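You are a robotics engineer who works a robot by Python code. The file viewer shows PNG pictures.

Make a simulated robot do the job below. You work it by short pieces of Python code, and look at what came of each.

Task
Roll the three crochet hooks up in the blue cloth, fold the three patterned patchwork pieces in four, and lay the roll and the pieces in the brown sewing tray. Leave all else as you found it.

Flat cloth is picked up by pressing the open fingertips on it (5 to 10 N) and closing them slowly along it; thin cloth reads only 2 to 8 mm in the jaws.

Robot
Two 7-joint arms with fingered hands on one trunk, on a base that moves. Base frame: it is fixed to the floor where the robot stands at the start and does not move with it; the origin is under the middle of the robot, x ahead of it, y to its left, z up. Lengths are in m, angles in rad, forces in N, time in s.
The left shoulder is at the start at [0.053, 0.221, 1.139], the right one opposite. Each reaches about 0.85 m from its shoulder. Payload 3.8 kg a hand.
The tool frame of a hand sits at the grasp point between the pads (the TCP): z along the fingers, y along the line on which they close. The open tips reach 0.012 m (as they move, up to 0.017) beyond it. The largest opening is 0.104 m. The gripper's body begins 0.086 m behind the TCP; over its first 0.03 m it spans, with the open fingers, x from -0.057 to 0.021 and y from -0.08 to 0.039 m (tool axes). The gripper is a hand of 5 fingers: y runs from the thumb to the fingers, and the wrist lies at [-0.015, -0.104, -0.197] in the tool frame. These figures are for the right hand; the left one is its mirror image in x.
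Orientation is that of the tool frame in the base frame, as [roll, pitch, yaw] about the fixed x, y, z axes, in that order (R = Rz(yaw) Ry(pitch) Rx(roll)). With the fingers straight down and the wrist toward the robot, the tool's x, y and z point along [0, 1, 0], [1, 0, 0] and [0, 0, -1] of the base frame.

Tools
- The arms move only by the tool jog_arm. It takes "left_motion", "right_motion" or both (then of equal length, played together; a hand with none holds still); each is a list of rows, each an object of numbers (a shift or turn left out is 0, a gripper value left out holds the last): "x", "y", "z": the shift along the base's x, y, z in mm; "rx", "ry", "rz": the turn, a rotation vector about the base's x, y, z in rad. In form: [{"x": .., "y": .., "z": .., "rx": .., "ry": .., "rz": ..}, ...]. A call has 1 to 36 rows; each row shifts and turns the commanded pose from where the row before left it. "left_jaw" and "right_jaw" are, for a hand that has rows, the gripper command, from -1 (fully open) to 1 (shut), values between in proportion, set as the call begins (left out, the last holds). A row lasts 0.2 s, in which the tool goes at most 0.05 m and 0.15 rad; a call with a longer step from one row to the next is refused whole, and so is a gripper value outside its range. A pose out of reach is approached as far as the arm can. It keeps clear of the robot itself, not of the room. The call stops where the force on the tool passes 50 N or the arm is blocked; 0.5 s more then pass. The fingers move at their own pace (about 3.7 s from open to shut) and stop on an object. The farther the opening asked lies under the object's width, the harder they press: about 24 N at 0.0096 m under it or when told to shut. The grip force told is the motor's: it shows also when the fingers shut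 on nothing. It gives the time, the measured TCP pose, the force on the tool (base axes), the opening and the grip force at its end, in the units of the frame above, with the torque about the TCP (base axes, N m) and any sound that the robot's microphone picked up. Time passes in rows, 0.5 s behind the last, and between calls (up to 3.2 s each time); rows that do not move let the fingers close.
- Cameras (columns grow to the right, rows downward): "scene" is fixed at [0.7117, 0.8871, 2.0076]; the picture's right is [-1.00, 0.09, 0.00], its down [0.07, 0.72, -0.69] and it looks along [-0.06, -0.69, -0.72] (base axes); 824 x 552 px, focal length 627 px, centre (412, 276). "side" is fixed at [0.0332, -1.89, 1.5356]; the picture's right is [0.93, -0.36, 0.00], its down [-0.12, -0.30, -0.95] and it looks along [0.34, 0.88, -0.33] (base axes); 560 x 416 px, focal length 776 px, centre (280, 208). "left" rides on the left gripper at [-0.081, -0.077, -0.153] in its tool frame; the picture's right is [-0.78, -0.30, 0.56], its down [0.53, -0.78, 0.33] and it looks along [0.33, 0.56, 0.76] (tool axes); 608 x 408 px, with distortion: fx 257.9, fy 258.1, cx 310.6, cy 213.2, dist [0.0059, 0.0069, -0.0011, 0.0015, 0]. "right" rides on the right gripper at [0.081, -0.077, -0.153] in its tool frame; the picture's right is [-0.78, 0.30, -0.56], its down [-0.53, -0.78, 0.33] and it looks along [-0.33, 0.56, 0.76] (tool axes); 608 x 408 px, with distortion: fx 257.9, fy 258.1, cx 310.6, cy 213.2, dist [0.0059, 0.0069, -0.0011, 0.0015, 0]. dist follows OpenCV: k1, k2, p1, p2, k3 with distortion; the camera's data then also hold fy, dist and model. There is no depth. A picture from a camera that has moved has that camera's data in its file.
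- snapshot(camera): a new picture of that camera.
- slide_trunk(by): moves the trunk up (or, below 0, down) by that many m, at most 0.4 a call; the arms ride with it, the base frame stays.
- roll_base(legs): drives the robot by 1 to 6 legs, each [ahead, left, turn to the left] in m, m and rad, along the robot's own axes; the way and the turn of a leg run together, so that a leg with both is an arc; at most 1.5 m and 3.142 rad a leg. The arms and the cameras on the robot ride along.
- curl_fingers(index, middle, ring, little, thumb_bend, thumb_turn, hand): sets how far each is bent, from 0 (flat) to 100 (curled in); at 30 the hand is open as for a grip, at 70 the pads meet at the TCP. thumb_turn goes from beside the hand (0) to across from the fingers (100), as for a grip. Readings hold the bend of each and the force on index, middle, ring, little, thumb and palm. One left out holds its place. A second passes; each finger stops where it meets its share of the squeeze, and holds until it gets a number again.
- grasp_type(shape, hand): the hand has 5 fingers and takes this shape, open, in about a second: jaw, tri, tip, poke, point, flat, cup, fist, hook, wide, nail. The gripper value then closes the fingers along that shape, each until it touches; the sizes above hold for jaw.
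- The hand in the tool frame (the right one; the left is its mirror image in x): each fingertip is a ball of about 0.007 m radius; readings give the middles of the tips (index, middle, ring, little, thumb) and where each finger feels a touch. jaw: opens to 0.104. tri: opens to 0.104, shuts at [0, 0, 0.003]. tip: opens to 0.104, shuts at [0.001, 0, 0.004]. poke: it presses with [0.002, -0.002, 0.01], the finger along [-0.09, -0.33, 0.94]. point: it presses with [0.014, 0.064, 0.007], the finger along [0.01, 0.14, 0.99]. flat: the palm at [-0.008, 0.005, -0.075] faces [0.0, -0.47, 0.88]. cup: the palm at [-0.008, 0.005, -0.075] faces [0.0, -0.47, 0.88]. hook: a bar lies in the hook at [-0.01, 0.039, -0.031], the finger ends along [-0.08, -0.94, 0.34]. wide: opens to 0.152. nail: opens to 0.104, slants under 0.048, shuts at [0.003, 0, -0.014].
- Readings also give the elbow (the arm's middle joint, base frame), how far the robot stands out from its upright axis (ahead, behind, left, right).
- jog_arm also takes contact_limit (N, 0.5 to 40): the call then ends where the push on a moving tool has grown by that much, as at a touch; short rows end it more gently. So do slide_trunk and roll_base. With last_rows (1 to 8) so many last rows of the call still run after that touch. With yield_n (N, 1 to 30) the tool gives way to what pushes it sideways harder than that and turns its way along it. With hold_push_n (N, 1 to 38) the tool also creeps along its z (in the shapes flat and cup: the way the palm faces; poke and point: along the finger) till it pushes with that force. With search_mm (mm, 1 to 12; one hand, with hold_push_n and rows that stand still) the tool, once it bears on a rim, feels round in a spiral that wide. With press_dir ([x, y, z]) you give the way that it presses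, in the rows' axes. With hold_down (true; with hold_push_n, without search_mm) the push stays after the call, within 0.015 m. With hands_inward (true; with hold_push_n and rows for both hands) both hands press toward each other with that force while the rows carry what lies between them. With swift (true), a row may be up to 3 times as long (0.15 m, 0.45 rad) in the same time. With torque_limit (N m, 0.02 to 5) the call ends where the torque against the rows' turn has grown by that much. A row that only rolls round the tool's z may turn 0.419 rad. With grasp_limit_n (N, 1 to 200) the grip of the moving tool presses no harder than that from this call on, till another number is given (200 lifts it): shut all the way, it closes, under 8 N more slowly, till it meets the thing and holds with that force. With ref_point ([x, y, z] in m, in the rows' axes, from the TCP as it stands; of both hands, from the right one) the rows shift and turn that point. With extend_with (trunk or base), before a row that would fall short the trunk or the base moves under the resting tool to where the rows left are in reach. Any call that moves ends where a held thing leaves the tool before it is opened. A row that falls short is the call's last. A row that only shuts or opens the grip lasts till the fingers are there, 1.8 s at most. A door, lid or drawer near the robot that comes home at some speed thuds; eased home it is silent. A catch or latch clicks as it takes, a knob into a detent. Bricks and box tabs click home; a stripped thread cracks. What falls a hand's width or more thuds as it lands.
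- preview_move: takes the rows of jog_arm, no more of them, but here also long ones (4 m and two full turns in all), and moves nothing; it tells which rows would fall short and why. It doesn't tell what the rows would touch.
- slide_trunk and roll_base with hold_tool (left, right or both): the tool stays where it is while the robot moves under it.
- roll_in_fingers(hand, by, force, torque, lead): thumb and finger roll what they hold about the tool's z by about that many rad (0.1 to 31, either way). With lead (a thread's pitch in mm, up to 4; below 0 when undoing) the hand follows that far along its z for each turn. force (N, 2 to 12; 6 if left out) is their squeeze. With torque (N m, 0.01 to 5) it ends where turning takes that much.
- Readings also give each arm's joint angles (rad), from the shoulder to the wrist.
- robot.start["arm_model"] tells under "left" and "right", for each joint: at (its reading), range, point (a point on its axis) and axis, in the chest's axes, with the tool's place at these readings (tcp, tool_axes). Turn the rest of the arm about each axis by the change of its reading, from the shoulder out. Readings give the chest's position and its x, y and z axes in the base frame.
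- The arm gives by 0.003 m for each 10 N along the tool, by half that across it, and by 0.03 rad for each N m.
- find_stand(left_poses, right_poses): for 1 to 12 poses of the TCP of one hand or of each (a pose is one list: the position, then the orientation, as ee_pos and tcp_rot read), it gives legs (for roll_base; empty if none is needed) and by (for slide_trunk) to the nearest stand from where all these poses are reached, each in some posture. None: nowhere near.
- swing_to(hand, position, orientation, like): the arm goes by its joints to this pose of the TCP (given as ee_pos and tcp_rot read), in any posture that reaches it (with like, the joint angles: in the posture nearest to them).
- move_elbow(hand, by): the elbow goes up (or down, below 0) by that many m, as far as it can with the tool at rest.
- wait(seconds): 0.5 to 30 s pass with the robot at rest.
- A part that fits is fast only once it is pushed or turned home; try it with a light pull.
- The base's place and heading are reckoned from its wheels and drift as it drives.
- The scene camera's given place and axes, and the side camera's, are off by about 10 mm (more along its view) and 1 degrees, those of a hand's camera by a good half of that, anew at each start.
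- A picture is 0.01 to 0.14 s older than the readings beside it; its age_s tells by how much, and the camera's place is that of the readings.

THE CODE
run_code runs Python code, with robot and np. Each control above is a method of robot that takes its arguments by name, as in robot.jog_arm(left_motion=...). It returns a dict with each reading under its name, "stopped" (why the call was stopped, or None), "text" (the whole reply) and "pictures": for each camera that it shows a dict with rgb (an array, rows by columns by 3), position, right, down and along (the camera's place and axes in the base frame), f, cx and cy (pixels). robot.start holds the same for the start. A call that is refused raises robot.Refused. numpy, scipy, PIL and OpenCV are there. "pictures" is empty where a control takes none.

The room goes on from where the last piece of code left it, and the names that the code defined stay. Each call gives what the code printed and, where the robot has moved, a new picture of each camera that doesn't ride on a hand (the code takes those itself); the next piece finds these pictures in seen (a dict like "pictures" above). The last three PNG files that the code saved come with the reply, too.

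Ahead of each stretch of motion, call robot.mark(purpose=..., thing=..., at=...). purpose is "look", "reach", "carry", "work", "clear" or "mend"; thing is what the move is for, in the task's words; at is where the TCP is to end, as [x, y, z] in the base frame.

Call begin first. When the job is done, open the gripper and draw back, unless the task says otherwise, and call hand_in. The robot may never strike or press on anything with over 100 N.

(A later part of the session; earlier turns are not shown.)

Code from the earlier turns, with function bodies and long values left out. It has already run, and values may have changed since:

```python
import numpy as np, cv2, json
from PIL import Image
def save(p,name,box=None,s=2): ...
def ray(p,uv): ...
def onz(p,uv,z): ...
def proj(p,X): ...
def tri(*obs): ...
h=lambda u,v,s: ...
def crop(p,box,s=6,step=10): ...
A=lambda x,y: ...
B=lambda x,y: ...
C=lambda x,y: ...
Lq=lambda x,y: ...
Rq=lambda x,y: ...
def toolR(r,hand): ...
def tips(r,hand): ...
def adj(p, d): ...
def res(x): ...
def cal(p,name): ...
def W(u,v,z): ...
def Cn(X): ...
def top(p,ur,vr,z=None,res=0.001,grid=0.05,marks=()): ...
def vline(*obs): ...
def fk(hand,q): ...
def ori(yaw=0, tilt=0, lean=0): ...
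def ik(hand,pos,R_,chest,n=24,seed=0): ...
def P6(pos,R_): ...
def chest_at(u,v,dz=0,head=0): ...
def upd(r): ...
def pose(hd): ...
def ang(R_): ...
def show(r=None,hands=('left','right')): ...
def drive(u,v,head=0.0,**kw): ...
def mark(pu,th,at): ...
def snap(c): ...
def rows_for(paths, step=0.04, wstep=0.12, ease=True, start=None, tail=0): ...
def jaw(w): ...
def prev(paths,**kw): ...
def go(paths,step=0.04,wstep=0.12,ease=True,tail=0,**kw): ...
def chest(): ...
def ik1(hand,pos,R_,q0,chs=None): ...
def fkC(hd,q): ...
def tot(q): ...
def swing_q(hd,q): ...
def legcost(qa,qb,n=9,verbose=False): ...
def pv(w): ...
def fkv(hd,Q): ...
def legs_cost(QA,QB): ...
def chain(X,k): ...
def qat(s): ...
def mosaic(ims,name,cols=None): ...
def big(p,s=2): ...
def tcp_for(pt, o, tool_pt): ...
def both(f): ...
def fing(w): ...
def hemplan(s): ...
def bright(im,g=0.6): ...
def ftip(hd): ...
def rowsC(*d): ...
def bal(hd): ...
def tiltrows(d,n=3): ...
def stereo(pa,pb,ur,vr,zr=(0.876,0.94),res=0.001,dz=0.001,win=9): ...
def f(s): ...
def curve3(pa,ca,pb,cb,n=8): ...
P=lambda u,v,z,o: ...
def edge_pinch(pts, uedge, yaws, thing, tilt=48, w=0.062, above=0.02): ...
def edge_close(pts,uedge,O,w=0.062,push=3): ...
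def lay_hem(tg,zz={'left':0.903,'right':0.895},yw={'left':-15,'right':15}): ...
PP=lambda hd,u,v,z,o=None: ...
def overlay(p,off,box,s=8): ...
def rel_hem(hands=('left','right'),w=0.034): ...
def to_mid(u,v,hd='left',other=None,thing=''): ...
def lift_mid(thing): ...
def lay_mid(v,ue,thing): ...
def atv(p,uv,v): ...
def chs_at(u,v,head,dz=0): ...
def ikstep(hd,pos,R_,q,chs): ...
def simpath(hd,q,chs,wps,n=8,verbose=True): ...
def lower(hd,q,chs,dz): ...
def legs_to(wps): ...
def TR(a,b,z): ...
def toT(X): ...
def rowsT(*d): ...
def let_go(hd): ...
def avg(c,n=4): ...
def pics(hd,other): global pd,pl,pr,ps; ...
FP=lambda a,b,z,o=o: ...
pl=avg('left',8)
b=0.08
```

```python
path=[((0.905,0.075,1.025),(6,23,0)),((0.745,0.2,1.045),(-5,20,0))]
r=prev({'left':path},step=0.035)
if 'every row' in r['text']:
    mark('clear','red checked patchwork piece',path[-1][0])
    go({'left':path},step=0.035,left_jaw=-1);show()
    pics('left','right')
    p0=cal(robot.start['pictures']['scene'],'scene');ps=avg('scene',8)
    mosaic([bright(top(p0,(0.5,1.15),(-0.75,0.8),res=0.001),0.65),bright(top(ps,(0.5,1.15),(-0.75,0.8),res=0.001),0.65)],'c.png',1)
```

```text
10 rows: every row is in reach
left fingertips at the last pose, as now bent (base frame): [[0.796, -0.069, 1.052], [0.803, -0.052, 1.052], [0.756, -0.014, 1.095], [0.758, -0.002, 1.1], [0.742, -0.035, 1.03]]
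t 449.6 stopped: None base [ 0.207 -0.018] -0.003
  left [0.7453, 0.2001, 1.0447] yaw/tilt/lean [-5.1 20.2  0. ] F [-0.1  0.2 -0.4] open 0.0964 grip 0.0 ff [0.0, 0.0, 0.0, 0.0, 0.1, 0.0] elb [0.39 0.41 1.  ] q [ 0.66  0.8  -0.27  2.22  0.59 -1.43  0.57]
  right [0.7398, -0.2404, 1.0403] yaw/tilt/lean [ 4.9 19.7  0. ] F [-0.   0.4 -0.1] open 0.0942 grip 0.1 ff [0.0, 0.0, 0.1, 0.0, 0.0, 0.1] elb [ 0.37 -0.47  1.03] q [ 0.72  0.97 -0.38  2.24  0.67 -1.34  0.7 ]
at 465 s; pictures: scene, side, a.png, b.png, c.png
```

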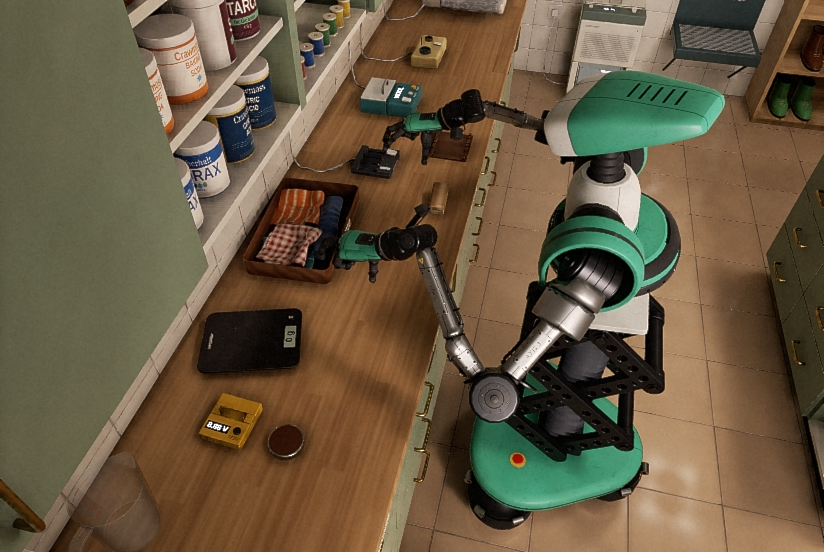

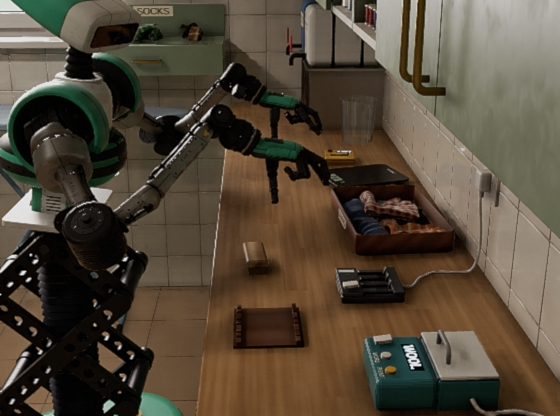

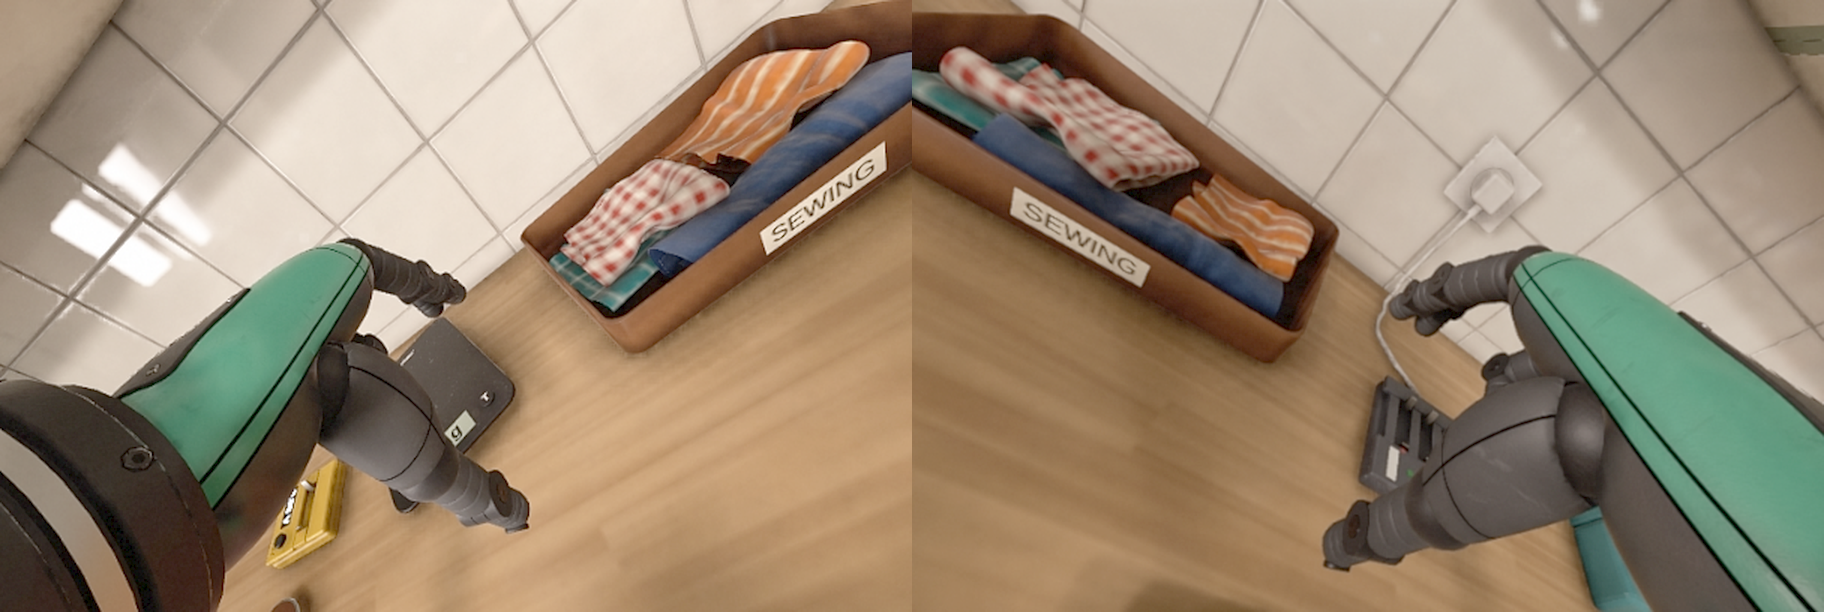

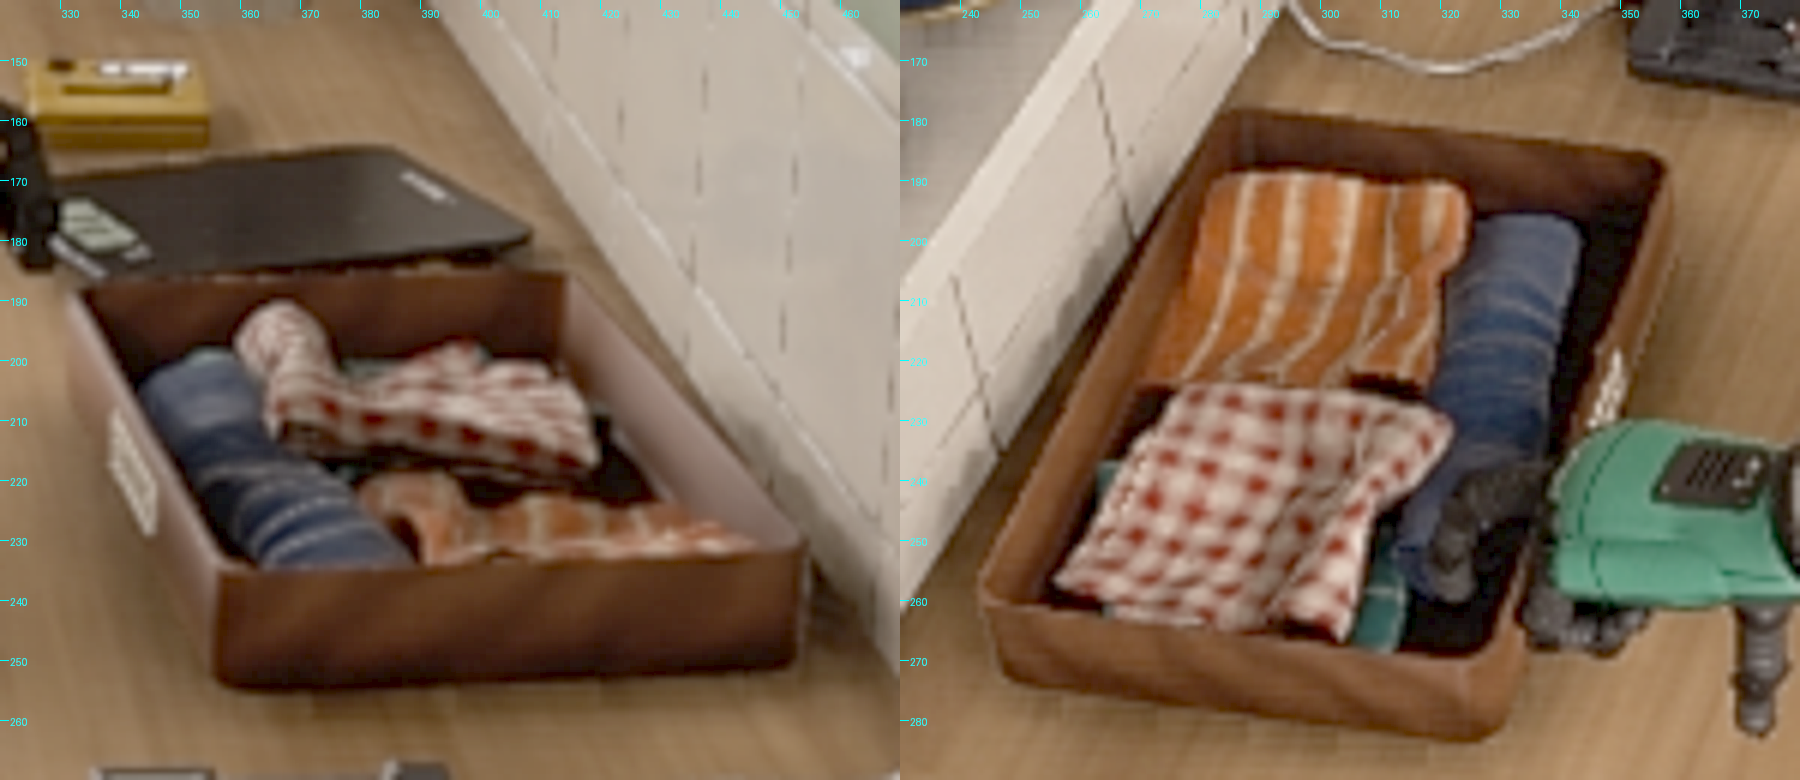

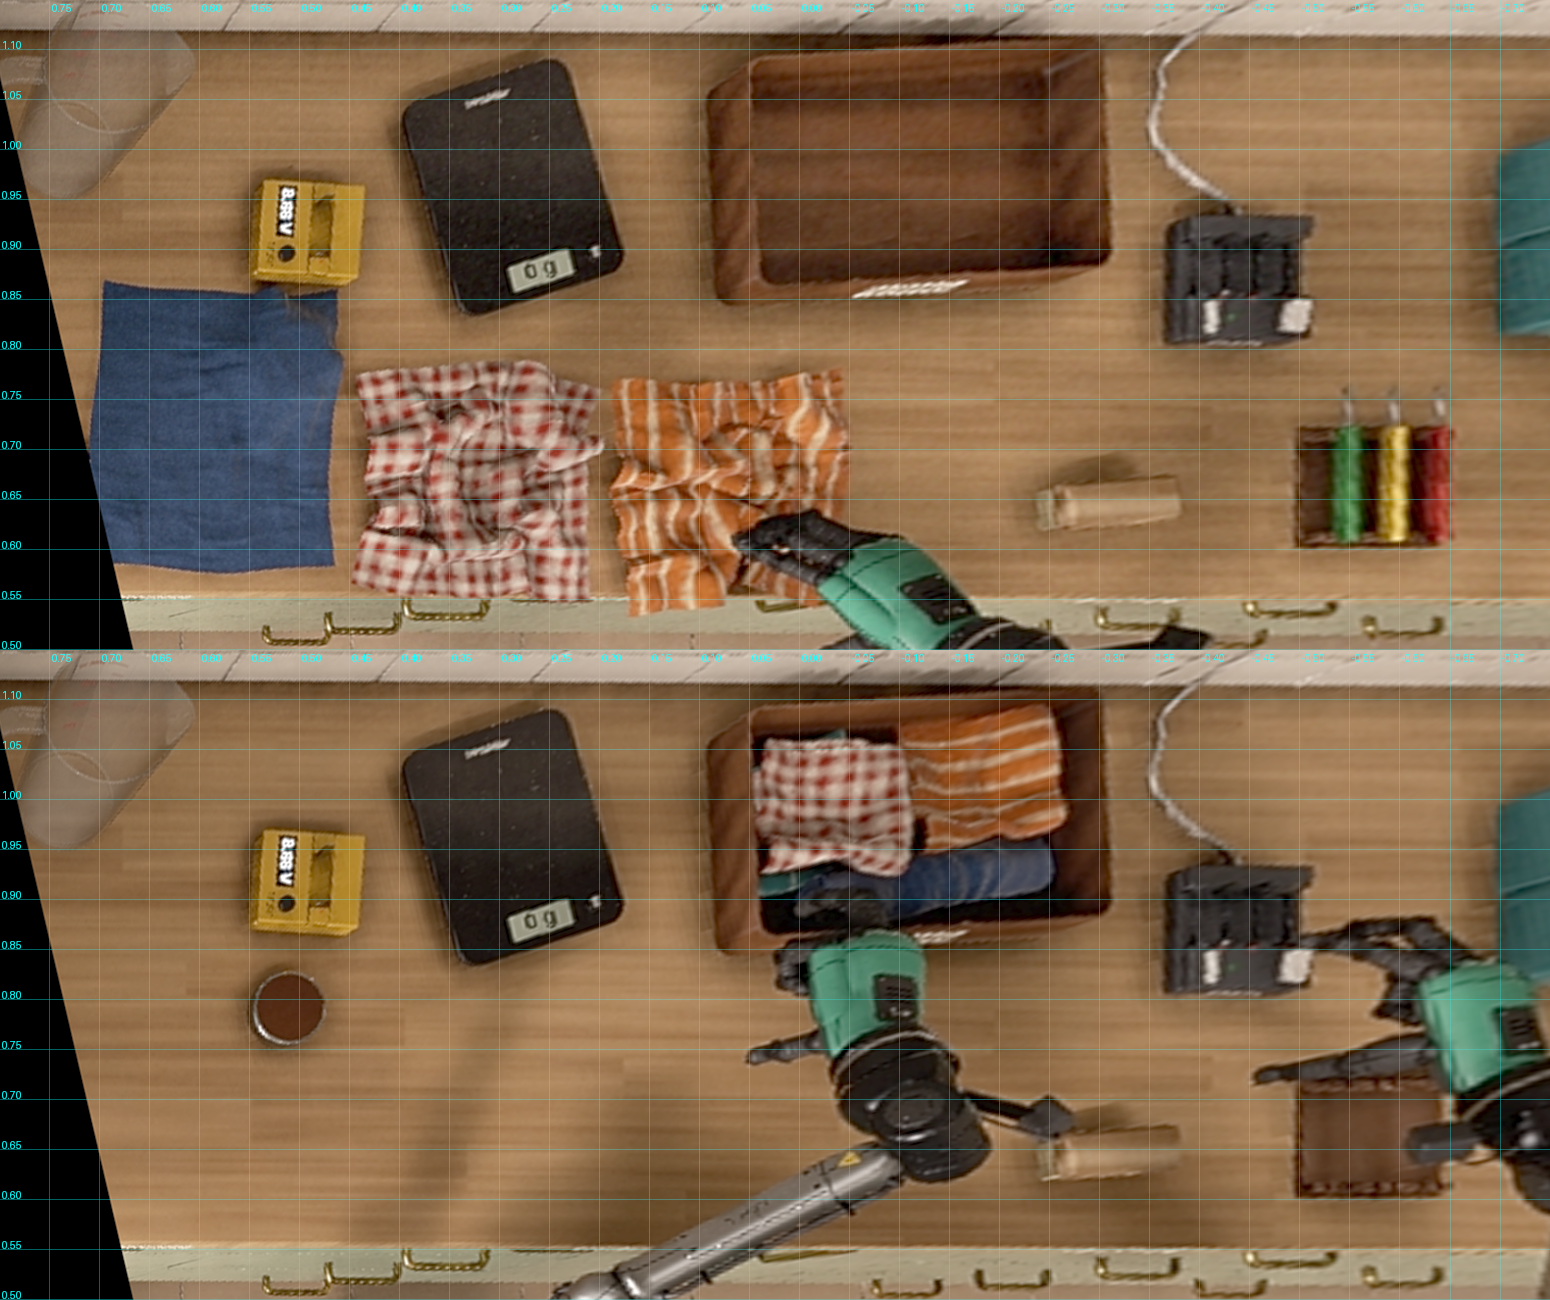

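```python
pl0=pl
pl=avg('left',8);pr=avg('right',8);ps=avg('scene',8);pd=avg('side',6)
bright(crop(pl,(340,0,608,245),5,20),0.55).save('a.png')
bright(crop(pr,(0,0,300,250),5,20),0.5).save('b.png')
s0=robot.start['pictures']['side']
mosaic([bright(Image.fromarray(p0['rgb']),0.7),bright(Image.fromarray(ps['rgb']),0.7),bright(Image.fromarray(s0['rgb']),0.7),bright(Image.fromarray(pd['rgb']),0.7)],'c.png',2)
d=np.abs(cv2.GaussianBlur(pl['rgb'].astype(np.float32),(5,5),1)-cv2.GaussianBlur(pl0['rgb'].astype(np.float32),(5,5),1)).max(2)[0:245,340:608]
print(d.max(),(d>20).sum())
```

```text
8.317291 0
at 484 s; pictures: a.png, b.png, c.png
```

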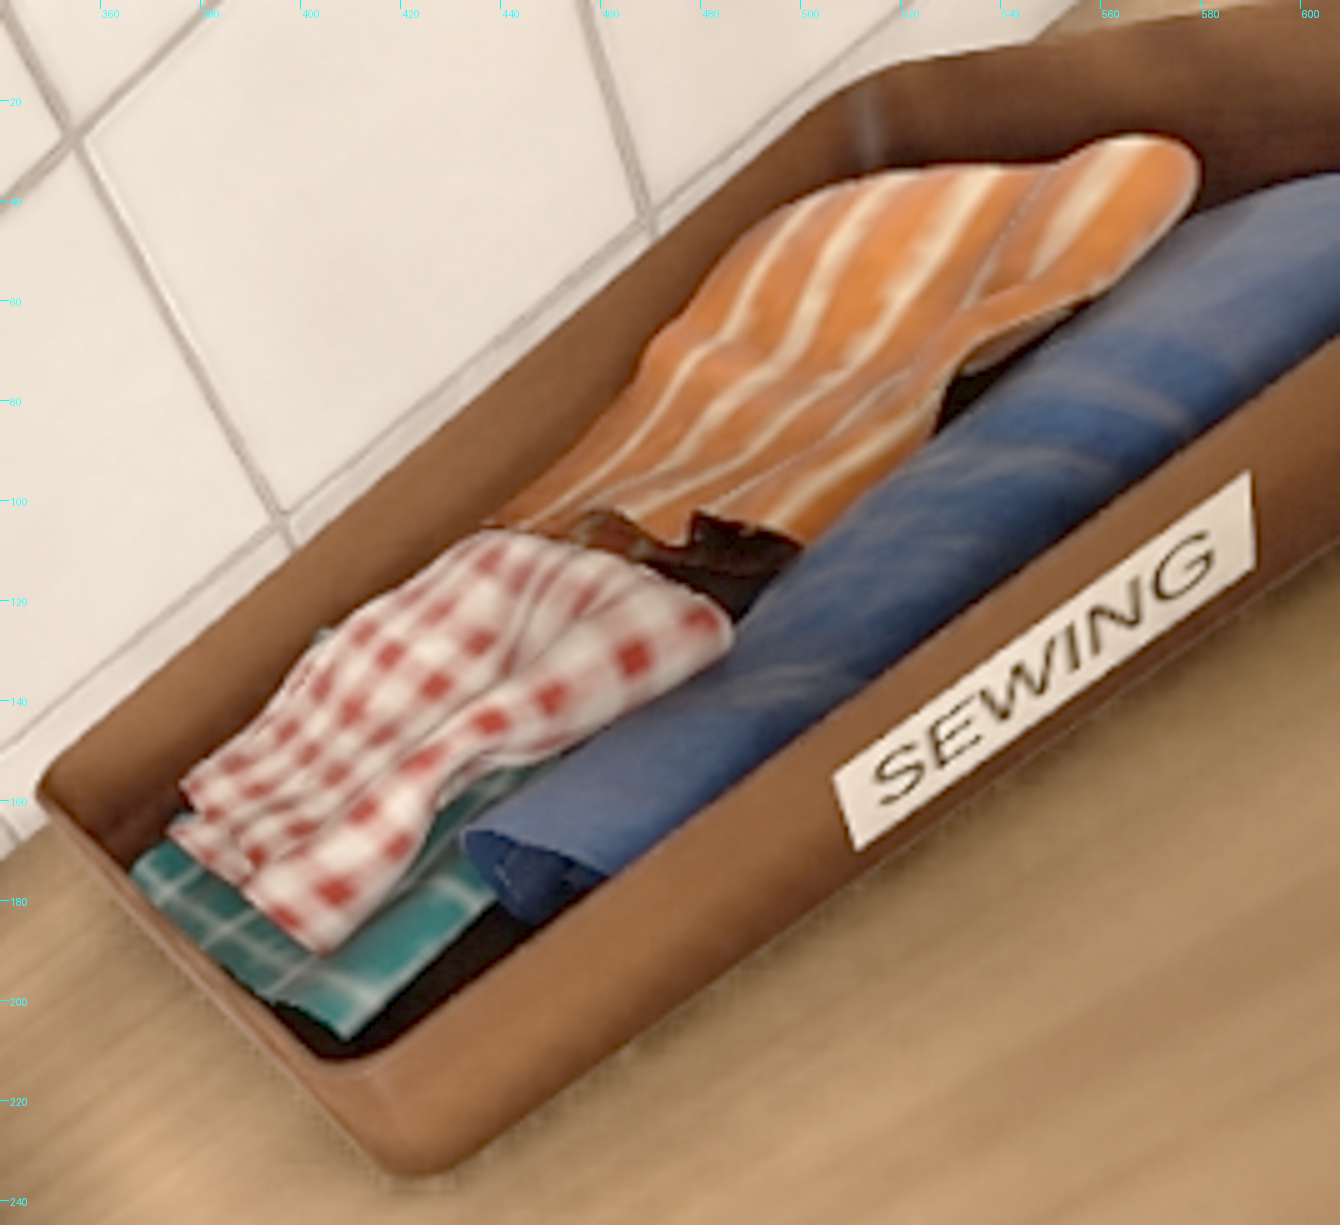

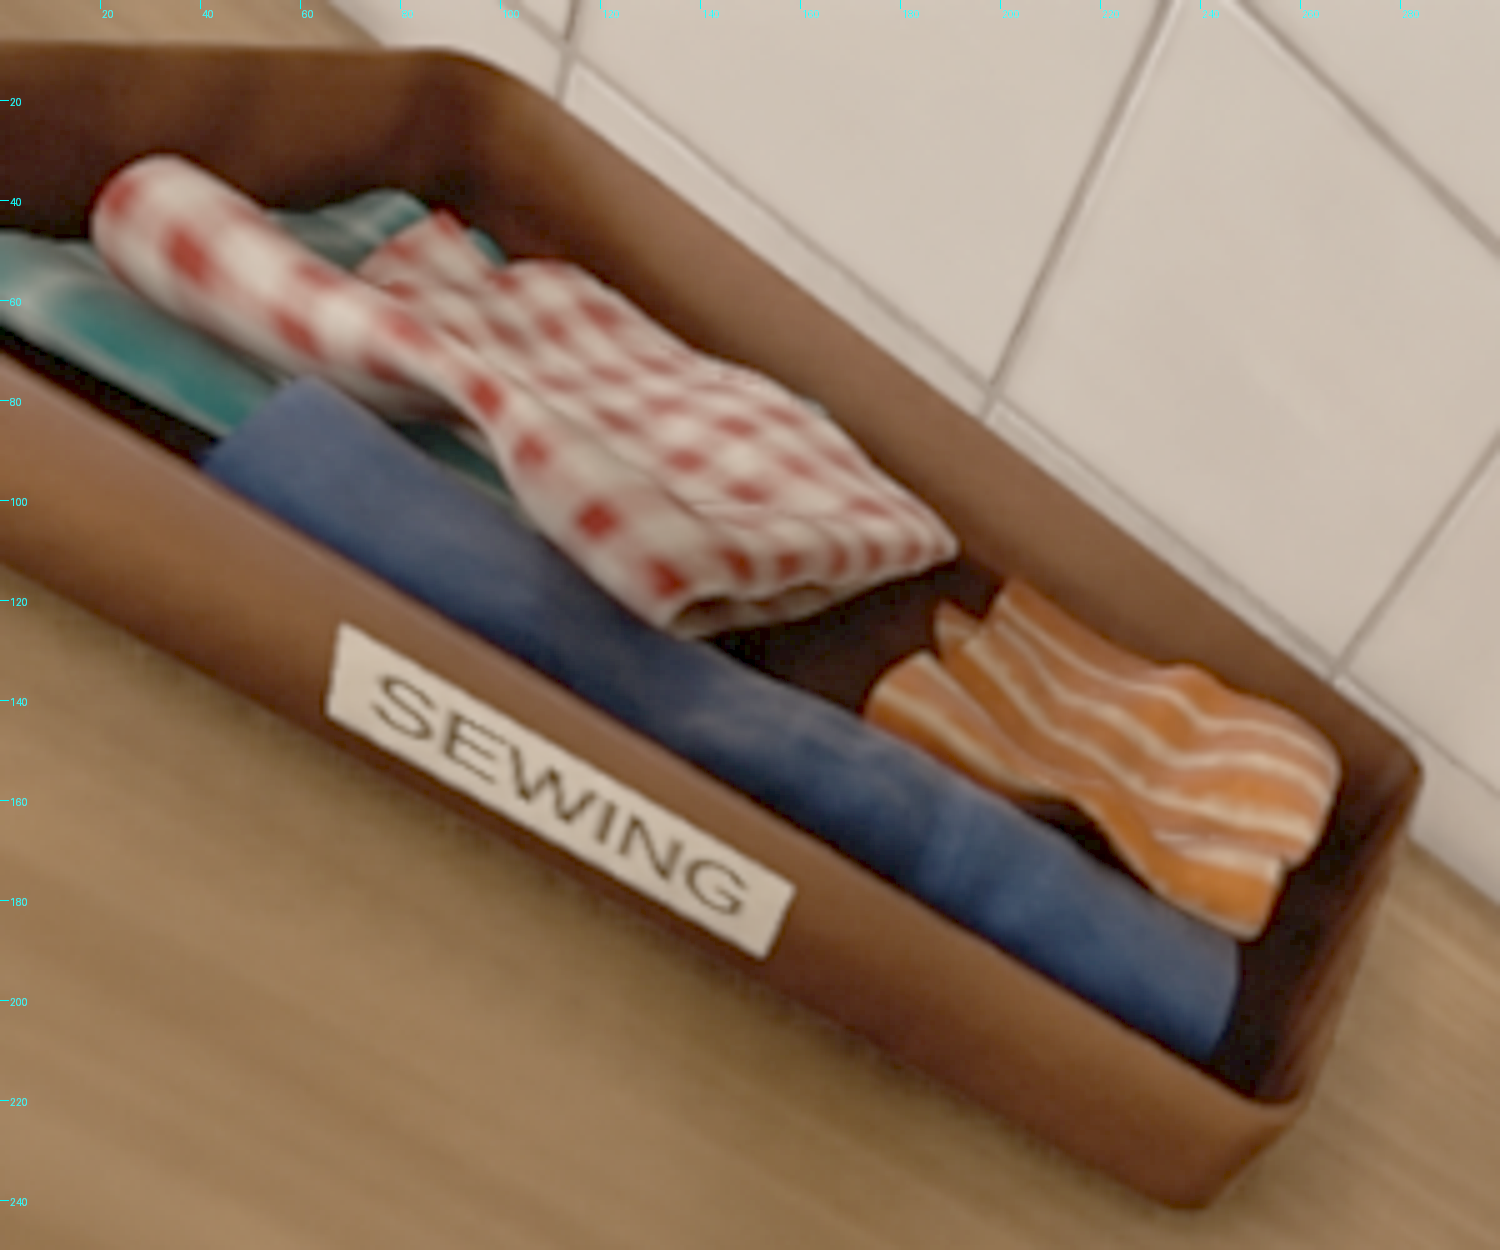

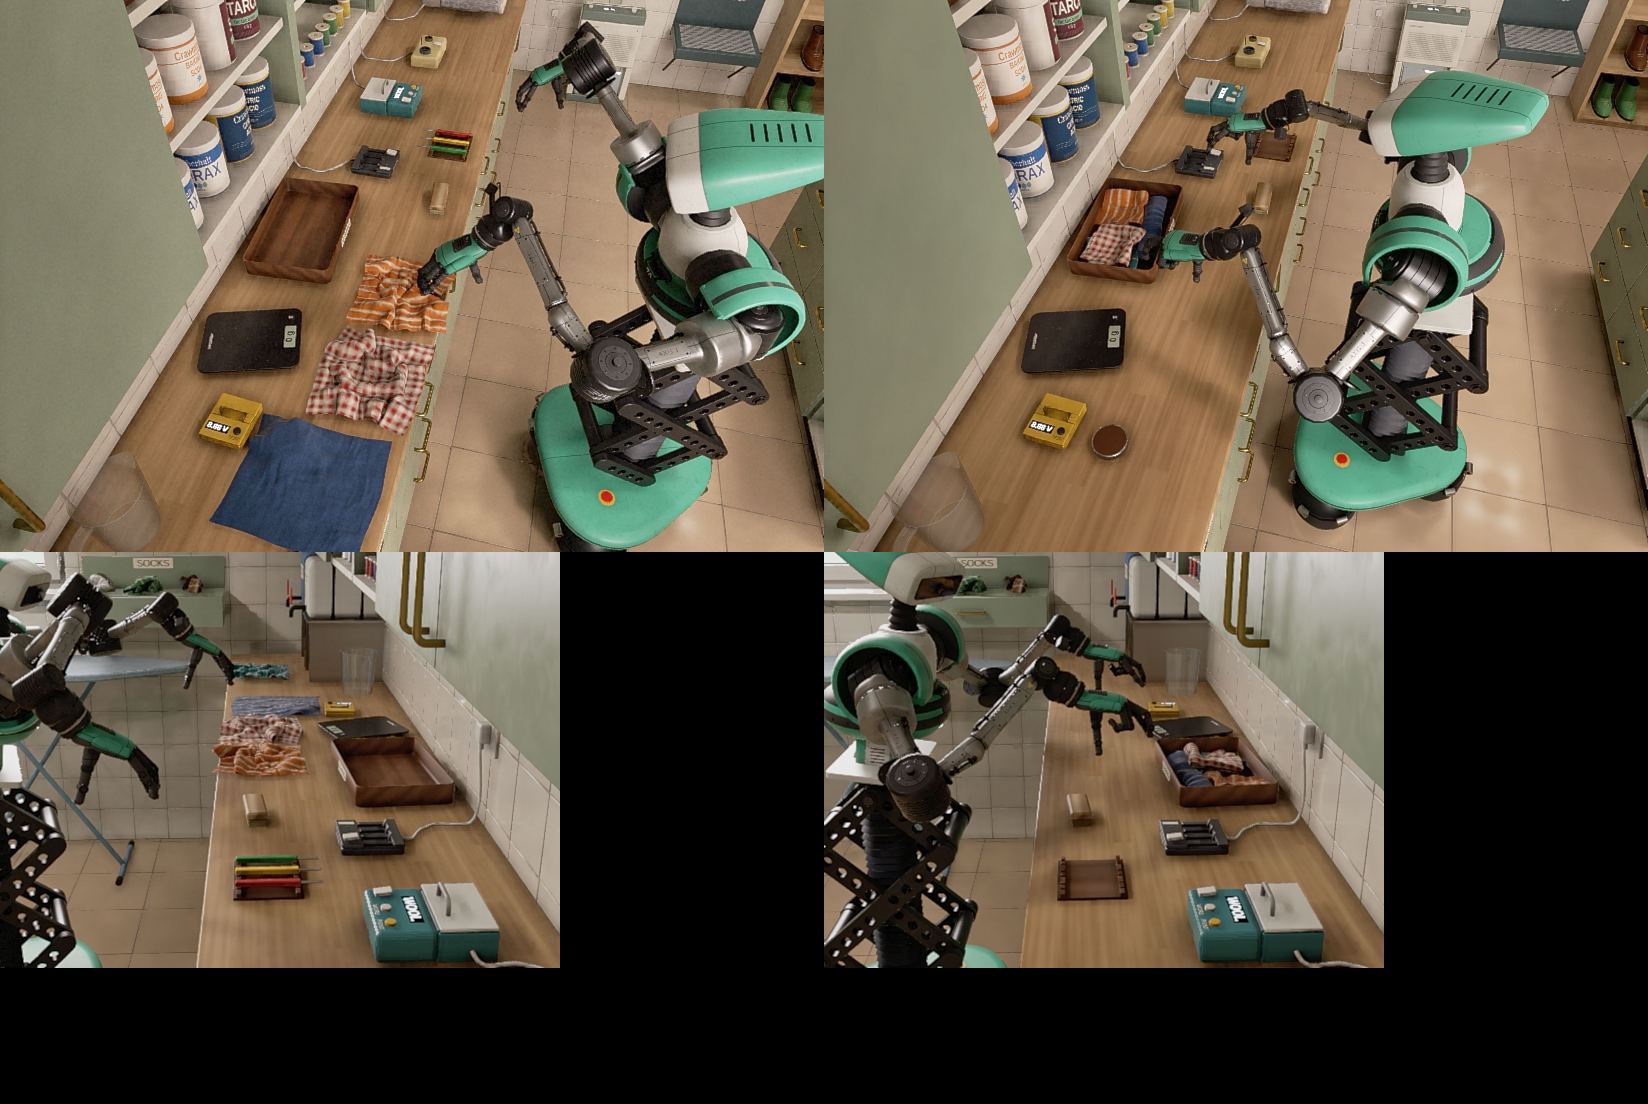

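Request:
hand_in()

```text
Handed in.
```

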